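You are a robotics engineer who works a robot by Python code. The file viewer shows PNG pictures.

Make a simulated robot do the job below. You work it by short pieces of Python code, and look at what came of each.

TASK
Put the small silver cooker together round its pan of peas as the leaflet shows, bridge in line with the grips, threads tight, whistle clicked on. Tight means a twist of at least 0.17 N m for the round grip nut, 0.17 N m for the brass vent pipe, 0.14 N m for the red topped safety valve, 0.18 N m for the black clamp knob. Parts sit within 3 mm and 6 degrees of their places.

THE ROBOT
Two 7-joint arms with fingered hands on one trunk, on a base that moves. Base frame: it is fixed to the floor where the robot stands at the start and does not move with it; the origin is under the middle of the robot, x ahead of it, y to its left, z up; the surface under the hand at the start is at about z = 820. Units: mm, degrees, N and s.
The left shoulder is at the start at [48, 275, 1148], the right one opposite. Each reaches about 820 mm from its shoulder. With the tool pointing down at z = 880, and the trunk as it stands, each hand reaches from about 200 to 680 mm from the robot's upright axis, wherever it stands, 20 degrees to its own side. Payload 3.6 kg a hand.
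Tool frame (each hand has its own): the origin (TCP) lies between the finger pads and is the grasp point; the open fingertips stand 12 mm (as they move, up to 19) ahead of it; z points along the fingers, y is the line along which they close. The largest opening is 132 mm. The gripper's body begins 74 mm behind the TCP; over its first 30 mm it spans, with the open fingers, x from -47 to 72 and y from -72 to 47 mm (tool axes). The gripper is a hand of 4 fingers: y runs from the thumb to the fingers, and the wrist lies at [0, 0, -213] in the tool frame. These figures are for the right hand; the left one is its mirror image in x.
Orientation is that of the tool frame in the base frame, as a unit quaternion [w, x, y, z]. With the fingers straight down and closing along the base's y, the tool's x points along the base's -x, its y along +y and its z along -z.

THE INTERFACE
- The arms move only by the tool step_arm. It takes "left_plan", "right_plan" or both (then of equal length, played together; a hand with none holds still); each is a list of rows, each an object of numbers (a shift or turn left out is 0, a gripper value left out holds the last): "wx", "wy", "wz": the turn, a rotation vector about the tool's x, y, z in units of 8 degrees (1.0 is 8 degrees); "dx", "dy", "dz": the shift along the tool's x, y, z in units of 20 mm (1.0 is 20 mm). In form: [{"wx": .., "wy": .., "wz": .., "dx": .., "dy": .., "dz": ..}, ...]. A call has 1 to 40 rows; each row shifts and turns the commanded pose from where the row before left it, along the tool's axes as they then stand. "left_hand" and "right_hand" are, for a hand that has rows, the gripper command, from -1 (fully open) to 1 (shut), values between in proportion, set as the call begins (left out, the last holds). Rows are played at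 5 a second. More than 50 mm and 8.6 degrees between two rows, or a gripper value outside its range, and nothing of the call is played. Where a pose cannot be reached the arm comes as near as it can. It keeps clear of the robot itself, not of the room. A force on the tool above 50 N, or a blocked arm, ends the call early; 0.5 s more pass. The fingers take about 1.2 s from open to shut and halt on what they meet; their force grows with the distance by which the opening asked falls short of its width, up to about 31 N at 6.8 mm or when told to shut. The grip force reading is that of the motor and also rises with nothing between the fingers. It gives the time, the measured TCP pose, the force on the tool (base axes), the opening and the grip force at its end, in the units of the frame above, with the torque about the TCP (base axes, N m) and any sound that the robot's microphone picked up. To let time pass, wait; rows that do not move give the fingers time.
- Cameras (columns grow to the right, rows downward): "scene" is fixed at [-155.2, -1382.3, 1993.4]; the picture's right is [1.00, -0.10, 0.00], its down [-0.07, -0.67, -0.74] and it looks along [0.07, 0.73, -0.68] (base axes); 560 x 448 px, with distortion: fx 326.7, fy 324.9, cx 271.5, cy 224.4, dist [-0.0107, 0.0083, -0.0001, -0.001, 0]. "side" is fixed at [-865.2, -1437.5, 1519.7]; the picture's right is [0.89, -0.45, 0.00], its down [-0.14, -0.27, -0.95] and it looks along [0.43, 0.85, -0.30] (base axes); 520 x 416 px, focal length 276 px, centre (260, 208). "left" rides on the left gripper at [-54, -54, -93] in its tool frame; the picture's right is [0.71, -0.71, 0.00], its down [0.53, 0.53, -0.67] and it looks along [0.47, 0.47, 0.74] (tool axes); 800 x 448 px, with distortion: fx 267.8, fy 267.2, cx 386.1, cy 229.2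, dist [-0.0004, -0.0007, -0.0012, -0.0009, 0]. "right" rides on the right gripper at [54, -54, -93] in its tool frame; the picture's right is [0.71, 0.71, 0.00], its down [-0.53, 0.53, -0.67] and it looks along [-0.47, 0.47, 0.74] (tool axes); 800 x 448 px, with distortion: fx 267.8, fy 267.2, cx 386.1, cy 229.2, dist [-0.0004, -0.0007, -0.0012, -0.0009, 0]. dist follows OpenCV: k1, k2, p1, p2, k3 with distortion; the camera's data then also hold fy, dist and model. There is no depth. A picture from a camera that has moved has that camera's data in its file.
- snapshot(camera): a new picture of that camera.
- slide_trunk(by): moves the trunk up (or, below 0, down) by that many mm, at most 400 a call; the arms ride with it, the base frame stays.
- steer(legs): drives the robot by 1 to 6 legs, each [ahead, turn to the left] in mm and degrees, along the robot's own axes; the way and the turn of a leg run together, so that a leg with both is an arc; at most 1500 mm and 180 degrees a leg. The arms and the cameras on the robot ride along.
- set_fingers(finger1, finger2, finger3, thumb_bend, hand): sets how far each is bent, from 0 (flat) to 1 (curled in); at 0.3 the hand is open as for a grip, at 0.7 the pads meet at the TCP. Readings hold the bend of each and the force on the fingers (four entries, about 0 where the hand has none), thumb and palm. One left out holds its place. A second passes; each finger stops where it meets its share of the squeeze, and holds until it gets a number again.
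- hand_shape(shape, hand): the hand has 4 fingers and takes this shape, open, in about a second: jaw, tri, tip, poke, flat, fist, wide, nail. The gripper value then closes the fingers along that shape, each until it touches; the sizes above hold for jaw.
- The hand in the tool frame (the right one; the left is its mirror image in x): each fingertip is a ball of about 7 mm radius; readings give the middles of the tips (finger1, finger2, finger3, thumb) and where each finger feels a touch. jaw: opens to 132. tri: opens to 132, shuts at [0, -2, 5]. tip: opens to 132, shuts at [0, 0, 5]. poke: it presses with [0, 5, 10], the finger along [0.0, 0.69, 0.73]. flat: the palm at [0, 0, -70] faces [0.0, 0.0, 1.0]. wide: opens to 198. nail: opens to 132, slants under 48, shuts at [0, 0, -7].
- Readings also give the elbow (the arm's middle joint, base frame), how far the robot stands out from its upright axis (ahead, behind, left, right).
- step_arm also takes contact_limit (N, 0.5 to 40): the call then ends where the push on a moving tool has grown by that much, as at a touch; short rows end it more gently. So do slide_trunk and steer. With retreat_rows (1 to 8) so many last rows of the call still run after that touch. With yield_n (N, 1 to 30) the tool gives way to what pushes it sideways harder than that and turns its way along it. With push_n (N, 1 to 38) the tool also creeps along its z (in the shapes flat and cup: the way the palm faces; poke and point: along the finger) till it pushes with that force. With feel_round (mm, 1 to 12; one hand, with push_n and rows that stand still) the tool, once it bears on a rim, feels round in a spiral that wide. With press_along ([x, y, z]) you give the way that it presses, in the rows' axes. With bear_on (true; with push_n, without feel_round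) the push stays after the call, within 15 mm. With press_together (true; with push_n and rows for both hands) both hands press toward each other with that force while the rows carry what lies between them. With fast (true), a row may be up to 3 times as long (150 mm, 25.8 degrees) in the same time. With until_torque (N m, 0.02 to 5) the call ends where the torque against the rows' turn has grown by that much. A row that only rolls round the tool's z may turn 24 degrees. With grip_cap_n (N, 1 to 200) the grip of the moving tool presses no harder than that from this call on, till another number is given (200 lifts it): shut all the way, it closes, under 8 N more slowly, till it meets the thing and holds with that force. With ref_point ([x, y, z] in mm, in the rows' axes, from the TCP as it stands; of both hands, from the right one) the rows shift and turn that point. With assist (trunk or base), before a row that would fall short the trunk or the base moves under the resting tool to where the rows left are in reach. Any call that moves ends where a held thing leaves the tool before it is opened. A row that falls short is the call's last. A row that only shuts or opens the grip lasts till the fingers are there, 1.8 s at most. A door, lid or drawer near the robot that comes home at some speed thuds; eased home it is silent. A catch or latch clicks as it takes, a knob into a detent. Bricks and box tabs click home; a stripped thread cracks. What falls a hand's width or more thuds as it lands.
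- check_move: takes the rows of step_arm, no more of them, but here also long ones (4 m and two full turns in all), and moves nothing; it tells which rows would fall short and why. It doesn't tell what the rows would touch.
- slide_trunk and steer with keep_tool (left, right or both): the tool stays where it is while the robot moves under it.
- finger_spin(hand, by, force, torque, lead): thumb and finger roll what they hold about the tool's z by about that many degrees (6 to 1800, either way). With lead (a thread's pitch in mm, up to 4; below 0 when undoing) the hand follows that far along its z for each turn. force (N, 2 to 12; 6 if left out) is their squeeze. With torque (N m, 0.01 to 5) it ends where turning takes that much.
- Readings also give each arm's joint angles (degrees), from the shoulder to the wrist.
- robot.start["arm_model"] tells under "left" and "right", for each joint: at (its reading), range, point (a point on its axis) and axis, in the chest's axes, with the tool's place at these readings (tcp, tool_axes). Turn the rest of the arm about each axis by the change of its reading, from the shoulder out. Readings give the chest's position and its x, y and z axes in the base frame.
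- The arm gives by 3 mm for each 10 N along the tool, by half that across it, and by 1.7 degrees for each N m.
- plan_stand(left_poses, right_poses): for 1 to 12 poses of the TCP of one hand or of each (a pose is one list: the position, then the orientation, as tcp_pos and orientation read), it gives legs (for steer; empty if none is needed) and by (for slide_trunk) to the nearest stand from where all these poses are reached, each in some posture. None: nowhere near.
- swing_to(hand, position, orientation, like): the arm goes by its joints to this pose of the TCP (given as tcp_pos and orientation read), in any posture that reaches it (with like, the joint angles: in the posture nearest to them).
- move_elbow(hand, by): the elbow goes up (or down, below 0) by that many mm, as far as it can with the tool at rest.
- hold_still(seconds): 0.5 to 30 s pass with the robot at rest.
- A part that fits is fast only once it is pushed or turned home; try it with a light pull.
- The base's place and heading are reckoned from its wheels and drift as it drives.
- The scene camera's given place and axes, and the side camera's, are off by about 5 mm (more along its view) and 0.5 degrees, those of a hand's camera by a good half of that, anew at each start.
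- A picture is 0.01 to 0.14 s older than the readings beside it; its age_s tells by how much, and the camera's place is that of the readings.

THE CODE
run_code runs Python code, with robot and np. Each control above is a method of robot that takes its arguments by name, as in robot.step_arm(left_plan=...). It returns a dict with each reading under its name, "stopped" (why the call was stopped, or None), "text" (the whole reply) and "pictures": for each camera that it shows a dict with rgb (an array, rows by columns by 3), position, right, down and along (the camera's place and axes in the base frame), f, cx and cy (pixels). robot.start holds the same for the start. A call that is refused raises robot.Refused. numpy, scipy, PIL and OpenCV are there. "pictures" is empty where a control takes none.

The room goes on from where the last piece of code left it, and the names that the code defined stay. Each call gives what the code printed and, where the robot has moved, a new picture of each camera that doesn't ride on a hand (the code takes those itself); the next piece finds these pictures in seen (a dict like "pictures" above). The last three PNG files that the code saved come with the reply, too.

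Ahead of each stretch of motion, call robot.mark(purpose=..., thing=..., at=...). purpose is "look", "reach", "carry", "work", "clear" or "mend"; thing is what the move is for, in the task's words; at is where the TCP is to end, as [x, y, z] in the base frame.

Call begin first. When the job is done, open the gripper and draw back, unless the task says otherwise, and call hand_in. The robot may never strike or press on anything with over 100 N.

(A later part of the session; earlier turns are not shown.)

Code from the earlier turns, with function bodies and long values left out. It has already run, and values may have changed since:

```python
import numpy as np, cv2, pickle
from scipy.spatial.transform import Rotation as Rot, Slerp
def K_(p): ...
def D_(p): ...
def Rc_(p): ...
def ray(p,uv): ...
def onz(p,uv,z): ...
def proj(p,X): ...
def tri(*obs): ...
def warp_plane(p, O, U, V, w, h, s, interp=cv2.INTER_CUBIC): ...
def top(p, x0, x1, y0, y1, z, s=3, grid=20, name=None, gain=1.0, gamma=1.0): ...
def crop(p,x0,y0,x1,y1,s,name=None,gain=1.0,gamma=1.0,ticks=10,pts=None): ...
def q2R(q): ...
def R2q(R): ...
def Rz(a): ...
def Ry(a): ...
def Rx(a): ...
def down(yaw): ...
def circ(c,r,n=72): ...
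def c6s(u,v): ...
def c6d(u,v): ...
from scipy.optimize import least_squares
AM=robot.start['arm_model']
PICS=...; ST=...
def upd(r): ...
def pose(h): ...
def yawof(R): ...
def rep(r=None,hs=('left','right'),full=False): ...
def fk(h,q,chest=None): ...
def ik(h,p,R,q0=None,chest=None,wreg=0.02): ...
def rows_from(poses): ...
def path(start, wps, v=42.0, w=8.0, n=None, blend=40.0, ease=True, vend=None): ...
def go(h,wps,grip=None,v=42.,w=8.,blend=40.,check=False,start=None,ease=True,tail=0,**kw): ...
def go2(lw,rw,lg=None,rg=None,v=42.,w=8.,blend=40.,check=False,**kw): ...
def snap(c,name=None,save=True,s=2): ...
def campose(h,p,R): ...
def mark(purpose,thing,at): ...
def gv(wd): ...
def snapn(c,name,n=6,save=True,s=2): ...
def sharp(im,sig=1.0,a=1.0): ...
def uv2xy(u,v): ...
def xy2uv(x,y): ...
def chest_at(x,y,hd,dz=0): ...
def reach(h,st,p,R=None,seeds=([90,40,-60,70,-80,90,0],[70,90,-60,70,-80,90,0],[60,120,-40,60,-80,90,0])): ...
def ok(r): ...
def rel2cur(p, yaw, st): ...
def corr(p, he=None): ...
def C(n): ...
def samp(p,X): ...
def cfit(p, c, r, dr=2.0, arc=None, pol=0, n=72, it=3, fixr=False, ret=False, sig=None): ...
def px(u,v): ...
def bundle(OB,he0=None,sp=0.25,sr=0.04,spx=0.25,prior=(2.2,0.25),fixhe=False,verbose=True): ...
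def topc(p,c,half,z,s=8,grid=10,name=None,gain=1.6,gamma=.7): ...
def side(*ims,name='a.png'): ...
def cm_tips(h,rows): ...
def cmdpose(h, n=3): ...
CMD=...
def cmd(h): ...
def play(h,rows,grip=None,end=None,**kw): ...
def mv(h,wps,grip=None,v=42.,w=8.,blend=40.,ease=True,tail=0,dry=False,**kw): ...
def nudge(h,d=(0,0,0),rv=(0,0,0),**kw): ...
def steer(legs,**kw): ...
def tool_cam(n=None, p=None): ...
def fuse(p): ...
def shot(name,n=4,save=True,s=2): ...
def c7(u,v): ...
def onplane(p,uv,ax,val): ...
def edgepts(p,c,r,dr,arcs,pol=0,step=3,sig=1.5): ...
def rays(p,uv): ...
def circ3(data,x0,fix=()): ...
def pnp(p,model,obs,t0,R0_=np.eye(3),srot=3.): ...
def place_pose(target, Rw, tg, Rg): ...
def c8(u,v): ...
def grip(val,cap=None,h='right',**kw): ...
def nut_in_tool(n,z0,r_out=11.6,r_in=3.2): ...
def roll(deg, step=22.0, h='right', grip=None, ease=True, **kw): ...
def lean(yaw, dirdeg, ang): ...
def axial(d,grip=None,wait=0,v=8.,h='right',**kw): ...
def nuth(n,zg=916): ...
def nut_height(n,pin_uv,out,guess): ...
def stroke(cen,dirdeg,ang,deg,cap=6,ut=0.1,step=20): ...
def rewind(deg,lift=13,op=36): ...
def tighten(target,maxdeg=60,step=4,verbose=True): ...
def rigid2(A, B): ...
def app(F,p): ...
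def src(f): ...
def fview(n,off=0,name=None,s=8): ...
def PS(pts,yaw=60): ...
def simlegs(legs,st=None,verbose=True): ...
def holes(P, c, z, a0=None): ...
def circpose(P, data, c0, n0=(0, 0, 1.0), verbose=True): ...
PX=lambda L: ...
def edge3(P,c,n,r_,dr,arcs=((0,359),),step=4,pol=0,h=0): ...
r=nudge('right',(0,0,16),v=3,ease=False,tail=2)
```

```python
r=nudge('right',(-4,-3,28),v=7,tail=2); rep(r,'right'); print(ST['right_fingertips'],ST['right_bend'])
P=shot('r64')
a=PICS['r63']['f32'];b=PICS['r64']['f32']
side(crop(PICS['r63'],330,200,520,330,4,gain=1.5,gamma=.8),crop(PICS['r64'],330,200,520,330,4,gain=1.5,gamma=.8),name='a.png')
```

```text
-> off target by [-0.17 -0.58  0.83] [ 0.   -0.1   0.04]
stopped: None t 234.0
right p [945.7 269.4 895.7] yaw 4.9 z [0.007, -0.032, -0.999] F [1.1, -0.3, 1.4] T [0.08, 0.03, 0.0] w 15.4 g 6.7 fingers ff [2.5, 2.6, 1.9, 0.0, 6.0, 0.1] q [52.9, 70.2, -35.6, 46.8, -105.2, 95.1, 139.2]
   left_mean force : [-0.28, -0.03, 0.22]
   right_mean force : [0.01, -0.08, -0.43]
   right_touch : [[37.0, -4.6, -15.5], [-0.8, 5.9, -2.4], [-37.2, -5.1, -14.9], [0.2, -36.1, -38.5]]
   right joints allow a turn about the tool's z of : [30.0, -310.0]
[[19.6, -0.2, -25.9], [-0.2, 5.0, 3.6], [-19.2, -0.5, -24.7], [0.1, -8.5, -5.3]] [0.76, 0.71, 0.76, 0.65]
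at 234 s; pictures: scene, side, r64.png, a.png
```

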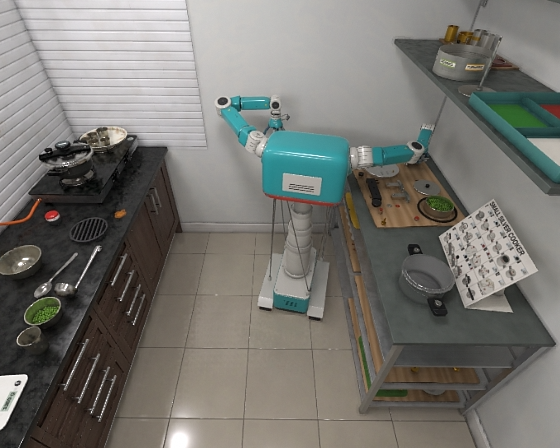

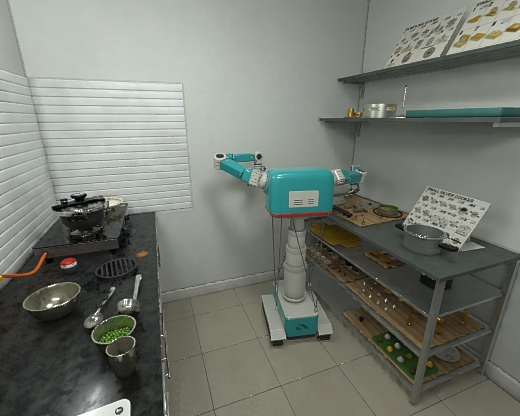

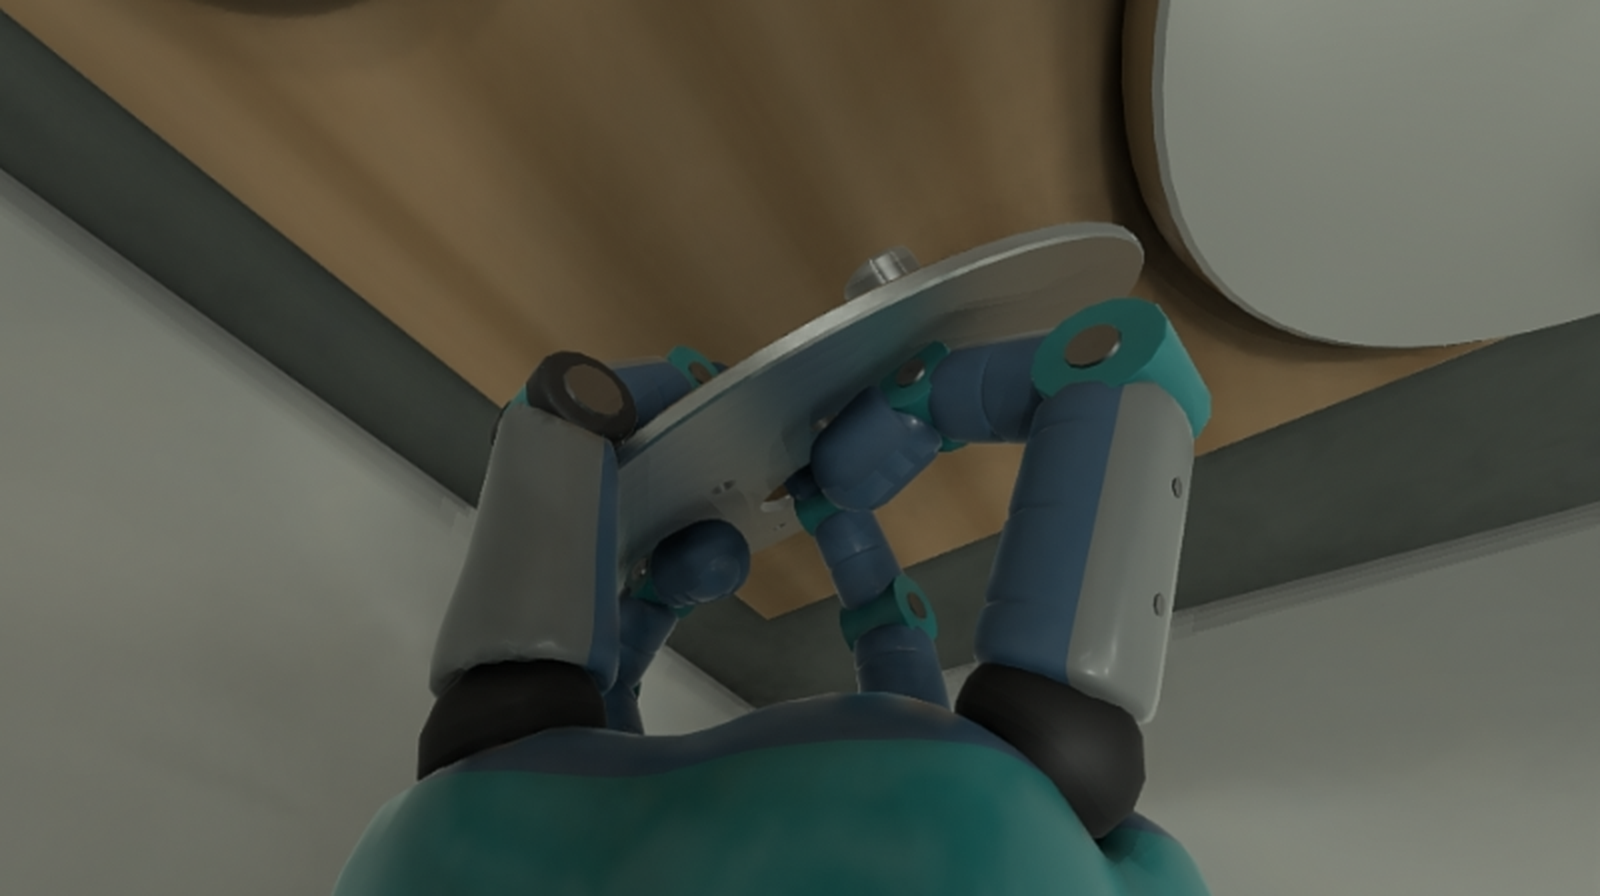

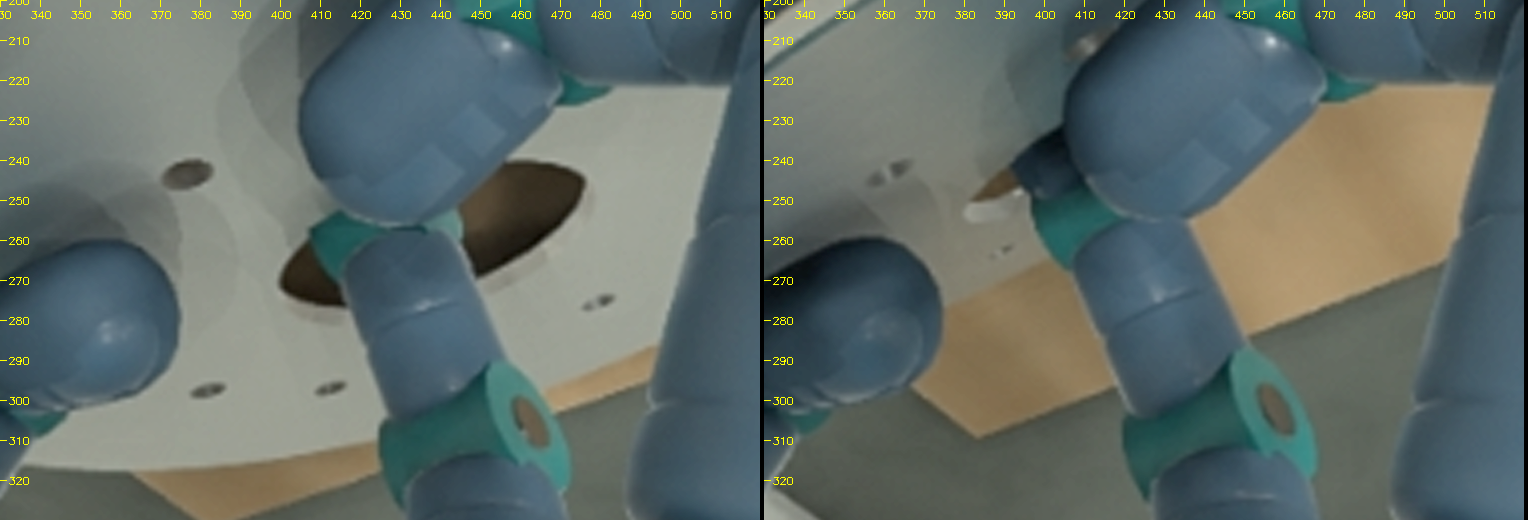

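```python
r=nudge('right',(0,0,16),v=4,tail=4); rep(r,'right'); print(ST['right_fingertips'],ST['right_bend'])
P=shot('r65')
```

```text
-> off target by [-0.57  1.62 -0.77] [-0.11 -0.1   0.04]
stopped: None t 236.0
right p [945.3 271.6 910.1] yaw 4.9 z [0.007, -0.034, -0.999] F [0.0, -0.8, -1.5] T [0.0, -0.01, -0.01] w 15.3 g 1.3 fingers ff [0.5, 1.4, 0.5, 0.1, 1.1, 0.0] q [54.2, 71.0, -35.7, 47.3, -105.1, 96.8, 139.4]
   left_mean force : [0.13, -0.04, -0.11]
   right_mean force : [0.06, -0.21, -1.08]
   right_touch : [[37.1, -5.3, -16.0], [0.2, 3.8, -2.1], [-36.2, -5.9, -15.5], [0.3, -2.5, -8.3]]
   right joints allow a turn about the tool's z of : [30.0, -310.0]
[[19.6, -0.2, -25.9], [0.0, 3.5, 3.9], [-19.1, 0.2, -25.5], [-0.1, -8.1, -4.1]] [0.76, 0.71, 0.76, 0.64]
at 236 s; pictures: scene, side, r65.png
```

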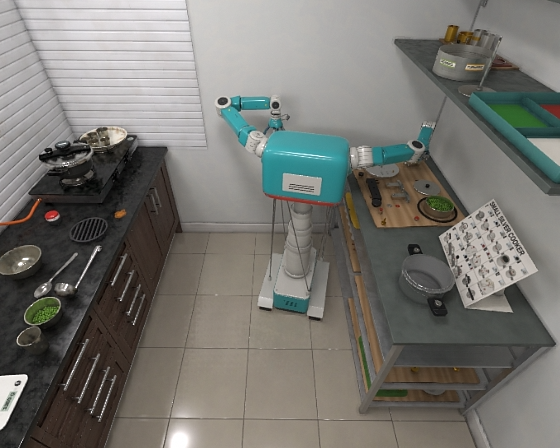

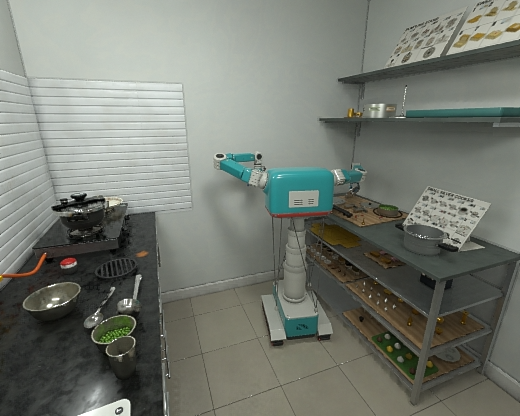

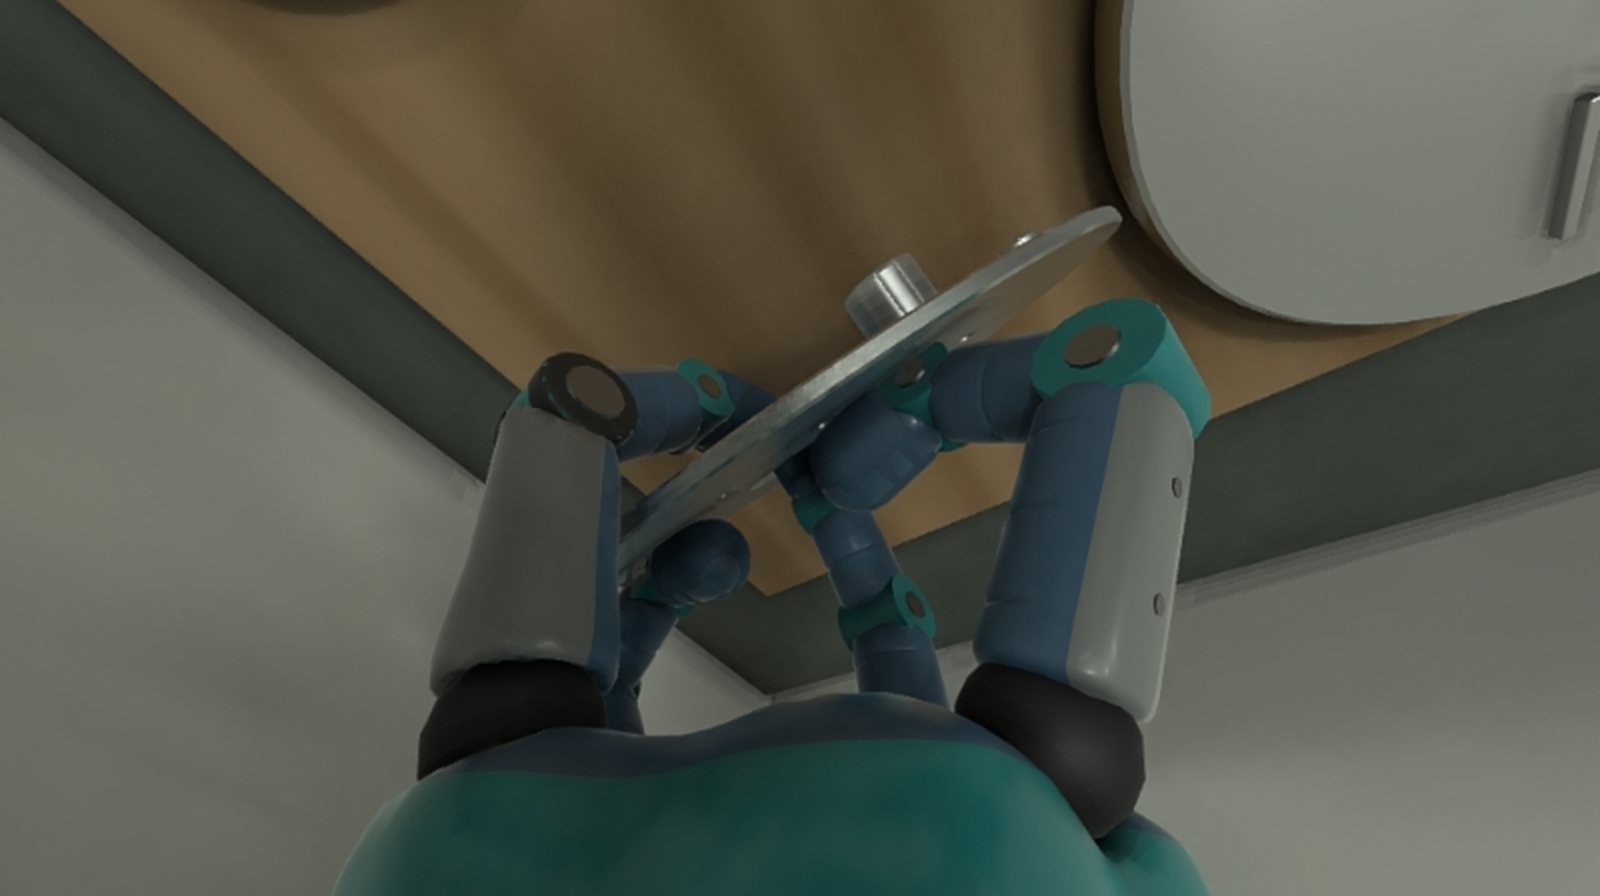

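```python
r=upd(robot.set_fingers(thumb_bend=0.70,hand='right')); rep(r,'right'); print(ST['right_fingertips'],ST['right_bend'])
r=nudge('right',(0,0,14),v=3,tail=4); rep(r,'right'); print(ST['right_fingertips'],ST['right_bend'])
P=shot('r66')
```

```text
stopped: None t 236.9
right p [945.4 271.8 913.3] yaw 5.0 z [0.007, -0.024, -1.0] F [0.3, 0.6, 3.5] T [0.28, 0.01, 0.06] w 18.5 g 12.8 fingers ff [5.9, 1.6, 7.4, 0.1, 12.3, 0.0] q [53.9, 71.3, -35.4, 47.7, -104.9, 96.6, 139.4]
   left_mean force : [-0.05, -0.08, -0.14]
   right_mean force : [-0.25, 0.37, 1.19]
   right_touch : [[37.5, -5.8, -17.5], [-0.6, 5.5, -2.7], [-37.0, -4.6, -16.6], [-0.5, -30.4, -44.8]]
[[19.2, -0.2, -25.5], [-0.2, 5.9, 4.5], [-19.5, 0.1, -25.5], [-0.1, -3.2, 1.8]] [0.76, 0.71, 0.76, 0.7]
   -> off target by [ 0.23 -0.08 -1.27] [-0.    0.02 -0.07]
stopped: None t 239.0
right p [946.1 269.9 923.6] yaw 4.8 z [0.005, -0.032, -0.999] F [0.5, 0.5, -1.4] T [-0.03, 0.01, 0.02] w 18.7 g 6.7 fingers ff [2.6, 2.1, 2.5, 0.0, 6.1, 0.1] q [55.3, 71.8, -35.7, 47.7, -105.0, 98.2, 139.4]
   left_mean force : [0.22, -0.04, -0.18]
   right_mean force : [0.21, -0.12, -1.19]
   right_touch : [[37.2, -6.2, -17.0], [0.3, 4.8, -0.8], [-37.6, -6.7, -16.3], [-0.1, 1.2, -0.9]]
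   right joints allow a turn about the tool's z of : [30.0, -310.0]
[[19.7, -0.5, -24.7], [-0.2, 5.9, 4.5], [-19.5, 0.1, -25.5], [0.1, -3.0, 1.8]] [0.76, 0.71, 0.76, 0.71]
at 239 s; pictures: scene, side, r66.png
```

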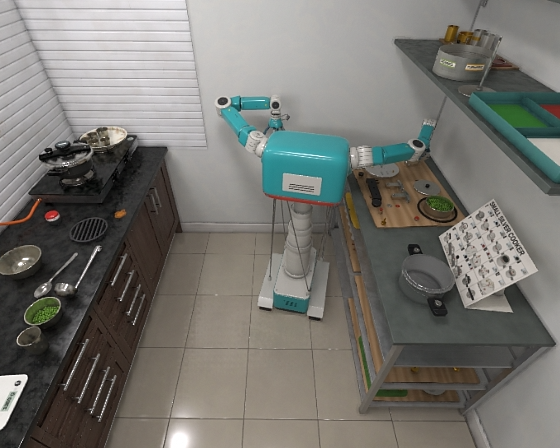

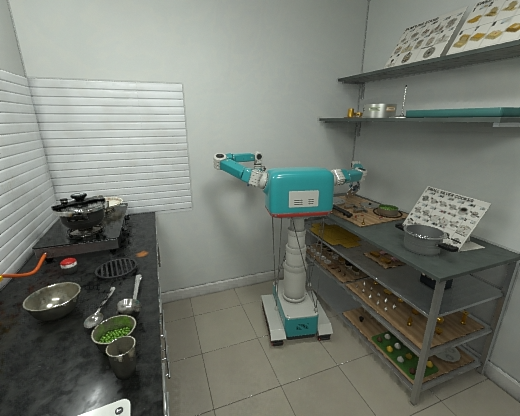

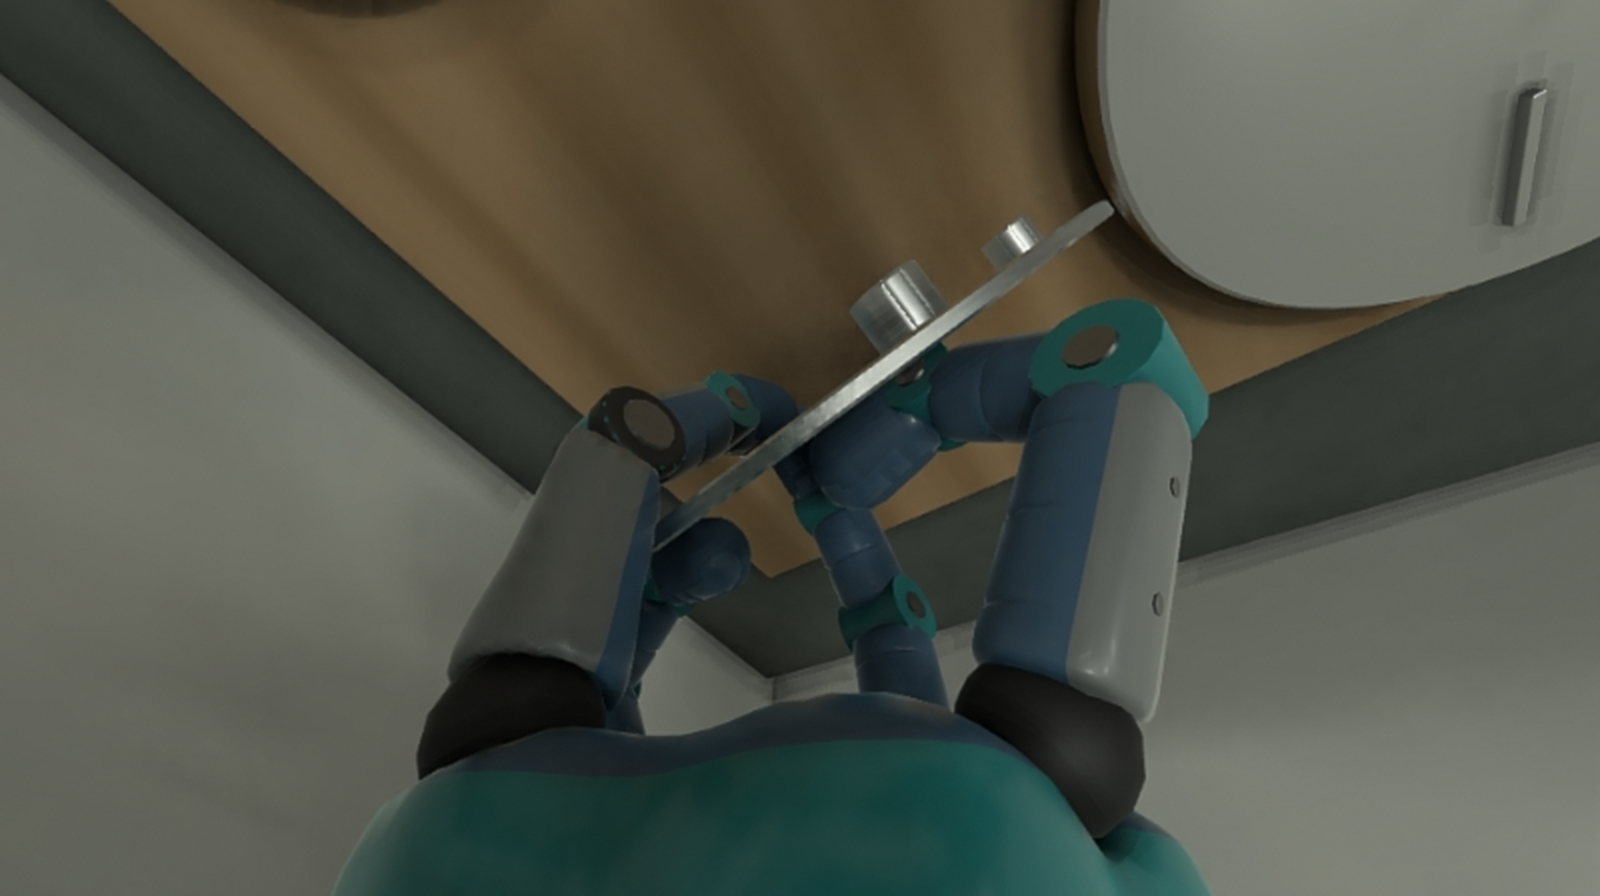

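```python
b=np.array([173,39,70.])
for legs in ([[-75,-35]],[[-90,-35]],[[-90,-20],[10,-15]],[[-100,-25],[20,-12]]): print(legs,end=' '); simlegs(legs,b)
def testposes(st,poses,verbose=True):
    bb=ST['robot x, y, heading']; d=bb[2]-st[2]
    W=[(Rz(d)@(np.array(p,float)-[st[0],st[1],0])+[bb[0],bb[1],0],Rz(d)@R) for p,R in poses]
    ps=path(cmd('right'),W,n=40,blend=5); c=robot.check_move(right_plan=rows_from(ps)); print(st,c['text'].split('\n')[0][:400])
PC=np.array([577.6,-591.3,0])
for st in ((130,0,35),(130,0,30)):
  for ps_ in (10,40,70):
    R1=down(ps_); R2=lean(ps_,ps_+90,32)
    testposes(st,[(np.array([690,-250,1055.]),down(5)),(PC+[0,0,1040],R1),(PC+[0,0,905],R1),(PC+[0,0,845]+25*np.array([np.cos(np.radians(ps_-90)),np.sin(np.radians(ps_-90)),0]),R2)])
```

```text
[[-75, -35]] Traceback (most recent call last):
  File "code112", line 2, in <module>
    for legs in ([[-75,-35]],[[-90,-35]],[[-90,-20],[10,-15]],[[-100,-25],[20,-12]]): print(legs,end=' '); simlegs(legs,b)
                                                                                                           ~~~~~~~^^^^^^^^
  File "code92", line 2, in simlegs
    x,y,h=st or ST['robot x, y, heading']; worst=0
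          ^^^^^^^^^^^^^^^^^^^^^^^^^^^^^^^
ValueError: The truth value of an array with more than one element is ambiguous. Use a.any() or a.all()
at 239 s; pictures: none, as the robot has not moved
```

```python
b=[173,39,70.]
for legs in ([[-75,-35]],[[-90,-35]],[[-90,-20],[10,-15]],[[-100,-25],[20,-12]]): print(legs,end=' '); simlegs(legs,b)
def testposes(st,poses,verbose=True):
    bb=ST['robot x, y, heading']; d=bb[2]-st[2]
    W=[(Rz(d)@(np.array(p,float)-[st[0],st[1],0])+[bb[0],bb[1],0],Rz(d)@R) for p,R in poses]
    ps=path(cmd('right'),W,n=40,blend=5); c=robot.check_move(right_plan=rows_from(ps)); print(st,c['text'].split('\n')[0][:400])
PC=np.array([577.6,-591.3,0])
for st in ((130,0,35),(130,0,30)):
  for ps_ in (10,40,70):
    R1=down(ps_); R2=lean(ps_,ps_+90,32)
    testposes(st,[(np.array([690,-250,1055.]),down(5)),(PC+[0,0,1040],R1),(PC+[0,0,905],R1),(PC+[0,0,845]+25*np.array([np.cos(np.radians(ps_-90)),np.sin(np.radians(ps_-90)),0]),R2)])
```

```text
[[-75, -35]] ends [122.7   6.3  35. ] uv [121.  18.] max u 453 shoulder [ 320. -191.]
[[-90, -35]] ends [113.7  -5.5  35. ] uv [114.   6.] max u 450 shoulder [ 311. -203.]
[[-90, -20], [10, -15]] ends [130.2  -6.   35. ] uv [130.   7.] max u 446 shoulder [ 327. -203.]
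[[-100, -25], [20, -12]] ends [130.   -4.8  33. ] uv [130.   8.] max u 445 shoulder [ 320. -209.]
(130, 0, 35) every row is in reach
(130, 0, 35) every row is in reach
(130, 0, 35) every row is in reach
(130, 0, 30) every row is in reach
(130, 0, 30) every row is in reach
(130, 0, 30) every row is in reach
at 239 s; pictures: scene, side
```

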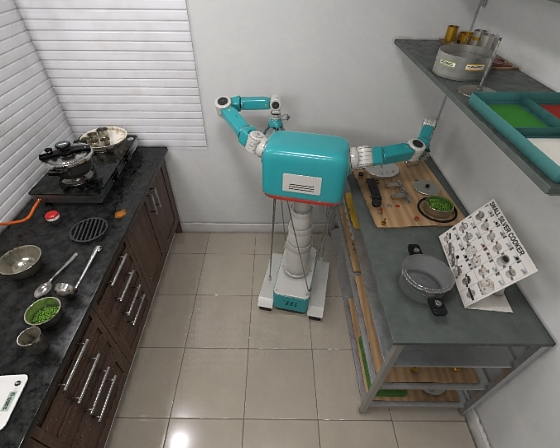

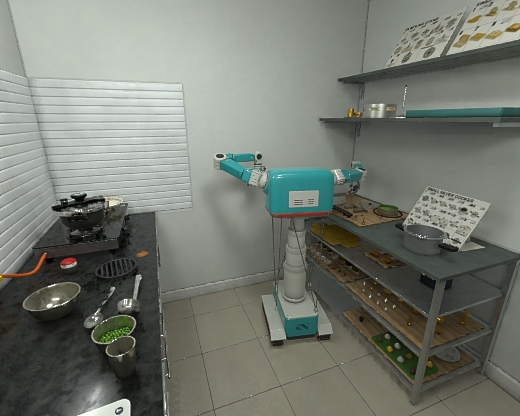

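```python
mark('carry','trivet',[577,-591,905])
p,R=cmd('right')
r=mv('right',[(p+[-5,-5,90],R),(np.array([745,100,1060.]),down(40))],v=28,w=5,blend=60); rep(r,'right'); print(ST['right_fingertips'])
assert not r['stopped'] and ST['right_finger forces'][4]>2
legs=[[-100,-25],[20,-10]]; simlegs(legs)
r=steer(legs); rep(r,'right'); print(ST['right_fingertips'])
P=shot('r67')
```

```text
-> off target by [-0.2  0.2 -0.5] [0.22 0.08 0.13]
stopped: None t 242.3
right p [ 744.8  100.2 1059.5] yaw 40.1 z [-0.001, 0.004, -1.0] F [-0.1, 0.0, -1.1] T [-0.03, -0.02, 0.01] w 18.8 g 5.9 fingers ff [2.5, 2.1, 2.4, 0.0, 5.6, 0.0] q [40.7, 139.1, -45.2, 120.8, -51.8, 74.6, 122.6]
   right_touch : [[36.9, -6.1, -17.7], [-0.3, 4.2, -0.8], [-37.0, -6.0, -15.7], [0.3, 0.9, -0.8]]
   right joints allow a turn about the tool's z of : [50.0, -300.0]
[[19.7, -0.5, -24.7], [-0.2, 5.9, 4.5], [-19.5, 0.1, -25.5], [0.1, -3.0, 1.8]]
ends [131.1  -7.   35. ] uv [131.   6.] max u 447 shoulder [ 328. -204.]
base [122.6, -19.3, 35.2] None
stopped: None t 244.9
right p [ 630.2 -297.5 1059.6] yaw 5.0 z [0.002, 0.0, -1.0] F [-0.2, -0.3, -1.1] T [-0.02, 0.0, 0.01] w 18.8 g 6.0 fingers ff [2.3, 2.1, 2.3, 0.0, 5.4, 0.0] q [41.9, 138.4, -45.8, 120.7, -52.6, 75.3, 123.2]
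   right_touch : [[37.2, -6.2, -16.6], [0.9, 3.3, -0.6], [-36.6, -6.1, -16.8], [0.3, 1.5, -0.3]]
[[19.7, -0.5, -24.7], [-0.2, 5.9, 4.5], [-19.5, 0.1, -25.5], [0.1, -3.0, 1.8]]
at 245 s; pictures: scene, side, r67.png
```

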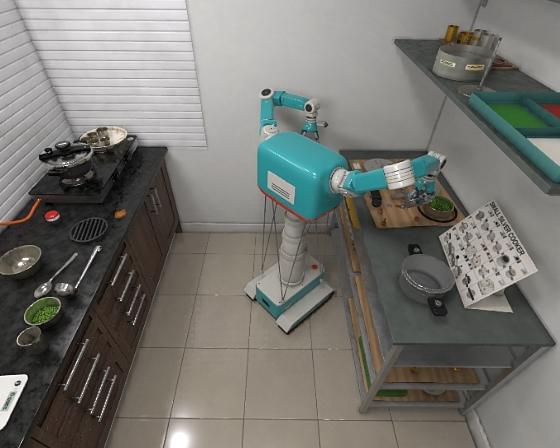

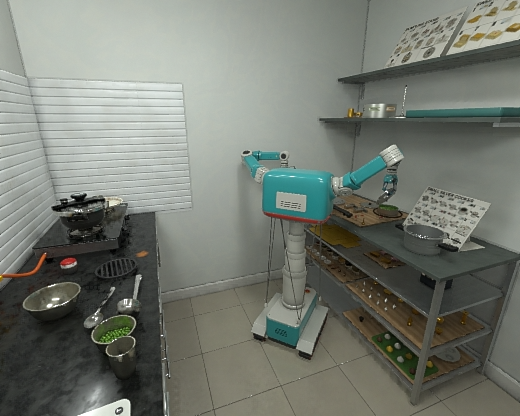

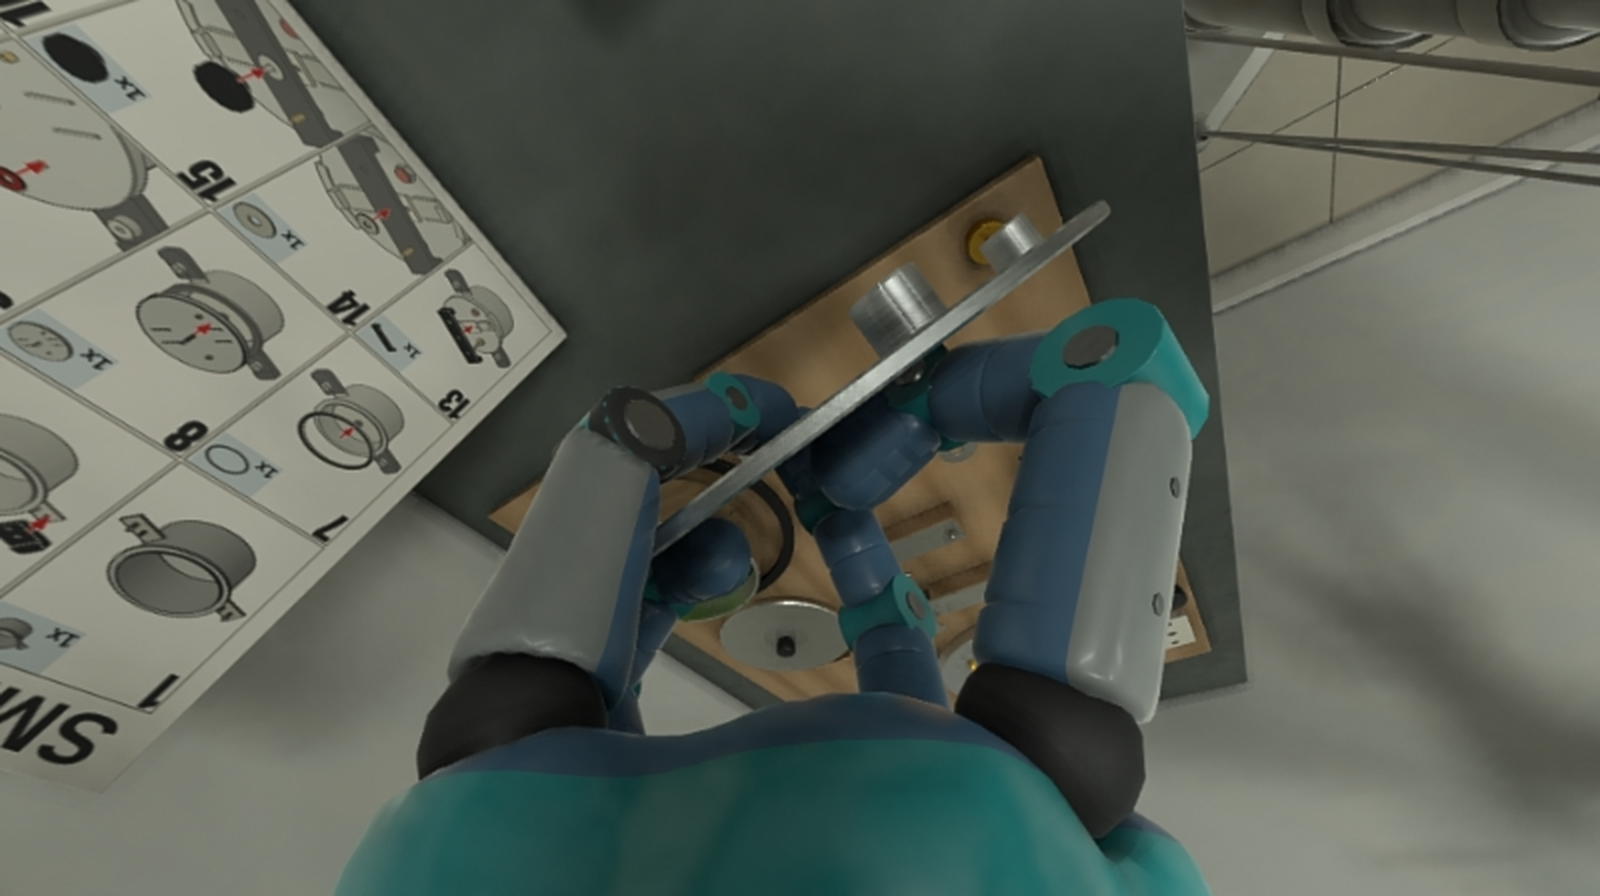

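```python
PSI=40; ey=np.array([np.cos(np.radians(PSI+90)),np.sin(np.radians(PSI+90)),0])
r=mv('right',[(PC+[0,-3,1035]+5*ey,down(PSI))],v=32,w=6); rep(r,'right')
P=shot('r68')
```

```text
right hand would fall short: row 6, 7, 8, 9, 10, 11 (row 6: joint 2 at its end (1 is at the shoulder); short by 22.0 mm and 2.0 degrees; another posture of the arm reaches the last pose; with assist the robot looks for a place from which the rows are in reach)
right fingertips at the last pose, as now bent (base frame): [[560.0, -603.0, 1060.0], [571.0, -587.0, 1030.0], [589.0, -578.0, 1060.0], [576.0, -593.0, 1033.0]]
Traceback (most recent call last):
  File "code115", line 2, in <module>
    r=mv('right',[(PC+[0,-3,1035]+5*ey,down(PSI))],v=32,w=6); rep(r,'right')
AssertionError: not in reach
at 245 s; pictures: scene, side
```

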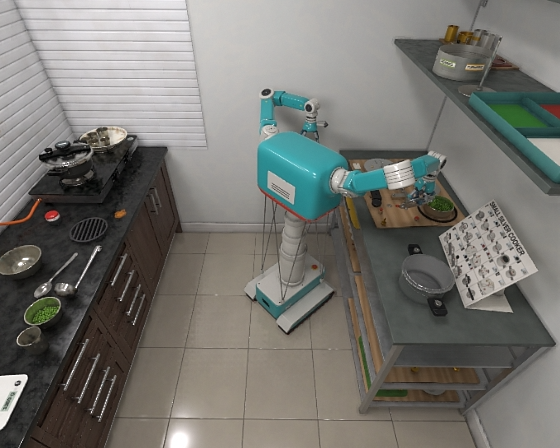

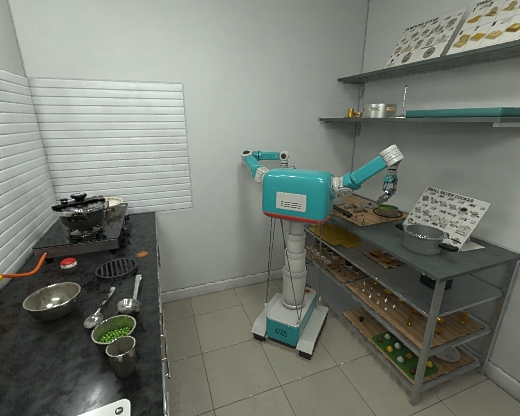

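```python
def nullspace(p,R,j=2,vals=range(-145,1,15),q0=None):
    rg=np.array(AM['right']['range'],float); q=np.array(q0 if q0 is not None else ST['right_joint angles'],float); out=[]
    for v in sorted(vals,key=lambda v:-v):
        def f(x):
            a,b_,_=fk('right',x); return np.r_[a-p,200*Rot.from_matrix(b_@R.T).as_rotvec(),5*(x[j]-v)]
        s=least_squares(f,q); q=s.x; el=fk('right',q)[2]
        print(np.round(q),'err %.1f'%np.linalg.norm(f(q)),'elbow',np.round(el), 'LIMIT' if ((q<rg[:,0])|(q>rg[:,1])).any() else '')
tgt=PC+[0,-3,1035]+5*ey
nullspace(tgt,down(PSI),q0=[0,140,-10,100,-60,70,40])
print(ST['right_elbow'])
for wps in ([(np.array([700,-450,1050.]),down(20)),(tgt,down(PSI))],[(np.array([740,-400,1050.]),down(20)),(np.array([680,-560,1045.]),down(30)),(tgt,down(PSI))]):
    mv('right',wps,v=25,w=6,dry=True)
mv('right',[(tgt,down(PSI))],v=10,w=6,dry=True)
```

```text
[-250.  109.  -10.  -19.  171.  106.   -3.] err 88.0 elbow [[ 271. -179. 1125.]
 [ 322. -217. 1151.]
 [ 372. -291. 1177.]
 [ 482. -460. 1268.]
 [ 539. -530. 1236.]
 [ 657. -687. 1230.]
 [ 645. -674. 1177.]] LIMIT
[-250.  106.  -26.  -21.  185.  105.   -6.] err 86.4 elbow [[ 271. -179. 1125.]
 [ 322. -217. 1151.]
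 [ 376. -288. 1179.]
 [ 499. -445. 1273.]
 [ 547. -522. 1238.]
 [ 657. -683. 1227.]
 [ 645. -671. 1175.]] LIMIT
[-247.  101.  -41.  -27.  197.  100.   -9.] err 82.2 elbow [[ 271. -179. 1125.]
 [ 321. -217. 1151.]
 [ 380. -283. 1182.]
 [ 520. -423. 1279.]
 [ 556. -505. 1242.]
 [ 657. -671. 1222.]
 [ 646. -660. 1169.]] LIMIT
[-229.   90.  -59.  -48.  195.   83.   -8.] err 68.5 elbow [[ 271. -179. 1125.]
 [ 318. -218. 1157.]
 [ 382. -270. 1200.]
 [ 532. -374. 1323.]
 [ 563. -451. 1272.]
 [ 658. -613. 1218.]
 [ 646. -609. 1164.]] LIMIT
[-237.   80.  -74.  -64.  222.   77.  -25.] err 35.3 elbow [[ 271. -179. 1125.]
 [ 320. -217. 1154.]
 [ 392. -256. 1199.]
 [ 565. -321. 1320.]
 [ 564. -408. 1277.]
 [ 608. -592. 1229.]
 [ 604. -592. 1174.]] LIMIT
[-205.   80.  -85.  -69.  204.   67.  -19.] err 0.0 elbow [[ 271. -179. 1125.]
 [ 312. -220. 1162.]
 [ 367. -265. 1222.]
 [ 494. -347. 1383.]
 [ 509. -422. 1323.]
 [ 574. -590. 1248.]
 [ 574. -590. 1193.]] LIMIT
[-74.  77. -99. -68.  94. 104.  36.] err 6.3 elbow [[ 271. -179. 1125.]
 [ 292. -242. 1140.]
 [ 303. -334. 1154.]
 [ 298. -553. 1180.]
 [ 393. -546. 1199.]
 [ 578. -592. 1244.]
 [ 578. -592. 1189.]] LIMIT
[ -52.   82. -110.  -60.   80.  115.   34.] err 47.9 elbow [[ 271. -179. 1125.]
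 [ 296. -242. 1133.]
 [ 322. -332. 1136.]
 [ 355. -550. 1134.]
 [ 446. -544. 1165.]
 [ 627. -591. 1224.]
 [ 619. -591. 1170.]] LIMIT
[ -62.   95. -127.  -38.  104.  109.   22.] err 75.2 elbow [[ 271. -179. 1125.]
 [ 294. -242. 1136.]
 [ 332. -326. 1155.]
 [ 394. -532. 1202.]
 [ 489. -550. 1202.]
 [ 662. -641. 1217.]
 [ 649. -634. 1164.]] LIMIT
[ -78.  103. -144.  -24.  137.  107.    9.] err 84.0 elbow [[ 271. -179. 1125.]
 [ 292. -242. 1141.]
 [ 338. -319. 1168.]
 [ 426. -504. 1248.]
 [ 509. -549. 1227.]
 [ 657. -677. 1224.]
 [ 645. -665. 1172.]] LIMIT
[390.5, -455.8, 1330.1]
16 rows right hand would fall short: row 14, 15, 16 (row 14: joint 2 at its end (1 is at the shoulder); short by 23.0 mm and 3.0 degrees; another posture of the arm reaches the last pose; with assist the robot looks for a place from which the rows are in reach)
right fingertips at the last pose, as now bent (base frame): [[560.0, -603.0, 1060.0], [571.0, -587.0, 1030.0], [589.0, -578.0, 1060.0], [576.0, -593.0, 1033.0]]
18 rows right hand would fall short: row 17, 18 (row 17: joint 2 at its end (1 is at the shoulder); short by 17.0 mm and 1.0 degrees; another posture of the arm reaches the last pose; with assist the robot looks for a place from which the rows are in reach)
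right fingertips at the last pose, as now bent (base frame): [[560.0, -603.0, 1060.0], [571.0, -587.0, 1030.0], [589.0, -578.0, 1060.0], [576.0, -593.0, 1033.0]]
32 rows right hand would fall short: row 17, 18, 19, 20, 21, 22, 23, 24, 25, 26, 27, 28, 29, 30, 31 (row 17: joint 2 at its end (1 is at the shoulder); short by 11.0 mm and 1.0 degrees; another posture of the arm reaches the last pose; with assist the robot looks for a place from which the rows are in reach)
right fingertips at the last pose, as now bent (base frame): [[560.0, -603.0, 1059.0], [571.0, -587.0, 1030.0], [589.0, -578.0, 1060.0], [577.0, -593.0, 1033.0]]
at 245 s; pictures: scene, side
```

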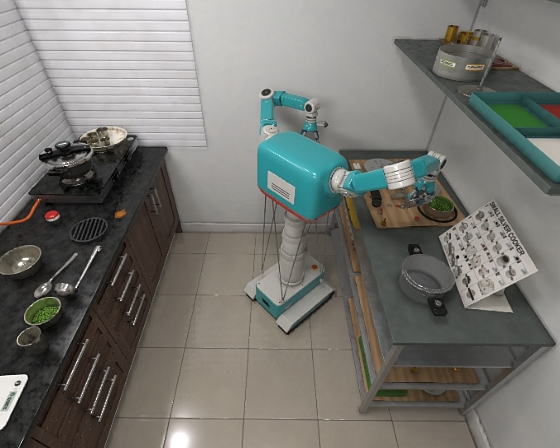

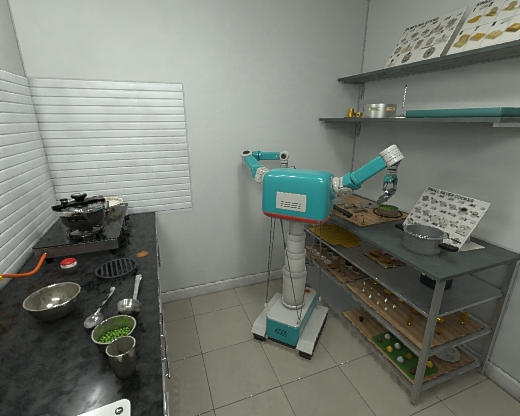

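```python
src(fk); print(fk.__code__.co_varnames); print(np.round(AM['right']['axis'],2),np.round(AM['right']['point']),AM['right']['at'])
RG=np.array(AM['right']['range'],float)
def ikz(p,R,ez,q0):
    def f(x):
        a,b_,pts=fk('right',x); return np.r_[a-p,200*Rot.from_matrix(b_@R.T).as_rotvec(),.2*(pts[3][2]-ez)]
    s=least_squares(f,np.array(q0,float)); return s.x,np.linalg.norm(f(s.x)),fk('right',s.x)[2][3]
for z in (1035,905,850):
    q=np.array(ST['right_joint angles'])
    p0,R0_=pose('right')
    for t in np.linspace(0,1,8)[1:]: q,e_,el=ikz(p0+(PC+[0,0,z]-p0)*t,down(5+35*t),1340,q)
    qq=q
    for ez in (1400,1370,1340,1300,1250,1200,1150,1100):
        qq,e_,el=ikz(PC+[0,0,z],down(40),ez,qq if e_<1 and ez<1340 else q); print(z,np.round(qq),round(e_,1),np.round(el))
```

```text
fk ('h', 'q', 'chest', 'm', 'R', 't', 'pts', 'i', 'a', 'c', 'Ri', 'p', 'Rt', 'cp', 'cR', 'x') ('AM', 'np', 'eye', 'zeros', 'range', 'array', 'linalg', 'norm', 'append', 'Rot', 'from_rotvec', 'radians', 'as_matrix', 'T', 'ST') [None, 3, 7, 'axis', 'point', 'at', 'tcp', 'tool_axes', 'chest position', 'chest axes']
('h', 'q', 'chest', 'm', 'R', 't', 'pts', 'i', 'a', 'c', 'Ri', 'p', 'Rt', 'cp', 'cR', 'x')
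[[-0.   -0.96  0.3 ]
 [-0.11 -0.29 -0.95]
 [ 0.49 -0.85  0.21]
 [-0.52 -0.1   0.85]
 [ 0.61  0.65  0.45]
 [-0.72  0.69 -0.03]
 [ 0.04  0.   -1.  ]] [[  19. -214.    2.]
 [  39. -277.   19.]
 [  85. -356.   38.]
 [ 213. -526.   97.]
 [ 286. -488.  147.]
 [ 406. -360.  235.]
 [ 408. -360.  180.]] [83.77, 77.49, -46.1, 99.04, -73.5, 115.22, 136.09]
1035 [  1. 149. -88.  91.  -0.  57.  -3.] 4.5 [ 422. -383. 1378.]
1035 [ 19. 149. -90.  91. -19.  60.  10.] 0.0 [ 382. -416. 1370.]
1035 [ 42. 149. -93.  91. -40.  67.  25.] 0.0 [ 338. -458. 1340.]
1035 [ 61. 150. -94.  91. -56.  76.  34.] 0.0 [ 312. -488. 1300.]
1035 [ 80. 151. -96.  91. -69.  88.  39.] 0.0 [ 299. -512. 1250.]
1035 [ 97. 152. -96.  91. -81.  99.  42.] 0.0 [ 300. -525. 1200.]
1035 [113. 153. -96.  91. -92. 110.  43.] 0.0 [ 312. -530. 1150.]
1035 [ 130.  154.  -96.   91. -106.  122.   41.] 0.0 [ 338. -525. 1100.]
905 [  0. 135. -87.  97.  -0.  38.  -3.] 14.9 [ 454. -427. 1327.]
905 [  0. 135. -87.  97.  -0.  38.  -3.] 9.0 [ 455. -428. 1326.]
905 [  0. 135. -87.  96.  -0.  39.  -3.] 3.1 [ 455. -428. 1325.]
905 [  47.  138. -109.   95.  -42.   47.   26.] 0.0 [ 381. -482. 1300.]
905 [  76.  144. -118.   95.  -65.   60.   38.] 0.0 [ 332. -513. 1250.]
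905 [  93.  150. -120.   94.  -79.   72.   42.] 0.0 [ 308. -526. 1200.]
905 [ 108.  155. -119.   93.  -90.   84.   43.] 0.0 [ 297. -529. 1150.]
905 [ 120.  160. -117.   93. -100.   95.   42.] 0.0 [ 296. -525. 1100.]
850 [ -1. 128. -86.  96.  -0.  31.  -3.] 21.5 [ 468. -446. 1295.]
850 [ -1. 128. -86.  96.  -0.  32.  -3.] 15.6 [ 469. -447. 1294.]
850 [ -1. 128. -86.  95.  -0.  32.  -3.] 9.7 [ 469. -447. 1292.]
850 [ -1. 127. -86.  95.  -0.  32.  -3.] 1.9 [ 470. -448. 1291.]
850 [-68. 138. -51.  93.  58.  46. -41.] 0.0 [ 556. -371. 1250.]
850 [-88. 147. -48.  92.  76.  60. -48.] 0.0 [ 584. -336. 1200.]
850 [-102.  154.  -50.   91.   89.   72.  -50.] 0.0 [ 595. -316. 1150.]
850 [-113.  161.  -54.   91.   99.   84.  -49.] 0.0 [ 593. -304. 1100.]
at 245 s; pictures: none, as the robot has not moved
```

```python
simlegs([[0,-13]])
r=steer([[0,-13]])
r=mv('right',[(tgt,down(PSI))],v=30,w=7); rep(r,'right')
P=shot('r68')
```

```text
ends [124.7  -9.6  22.2] uv [125.   3.] max u 440 shoulder [ 273. -246.]
base [126.6, -12.6, 22.0] None
   -> off target by [-0.19  0.17 -1.7 ] [-0.03 -0.25 -0.12]
stopped: None t 248.9
right p [ 574.2 -590.3 1033.3] yaw 39.9 z [0.004, -0.001, -1.0] F [1.0, -0.1, -0.9] T [-0.03, 0.01, 0.02] w 18.8 g 5.9 fingers ff [2.3, 2.1, 2.2, 0.0, 5.3, 0.0] q [52.4, 133.5, -74.8, 90.1, -56.8, 77.6, 41.2]
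   right_touch : [[37.4, -6.8, -17.0], [0.7, 4.0, -1.0], [-37.7, -6.2, -16.5], [0.3, 1.6, 0.1]]
   right joints allow a turn about the tool's z of : [160.0, -220.0]
at 249 s; pictures: scene, side, r68.png
```

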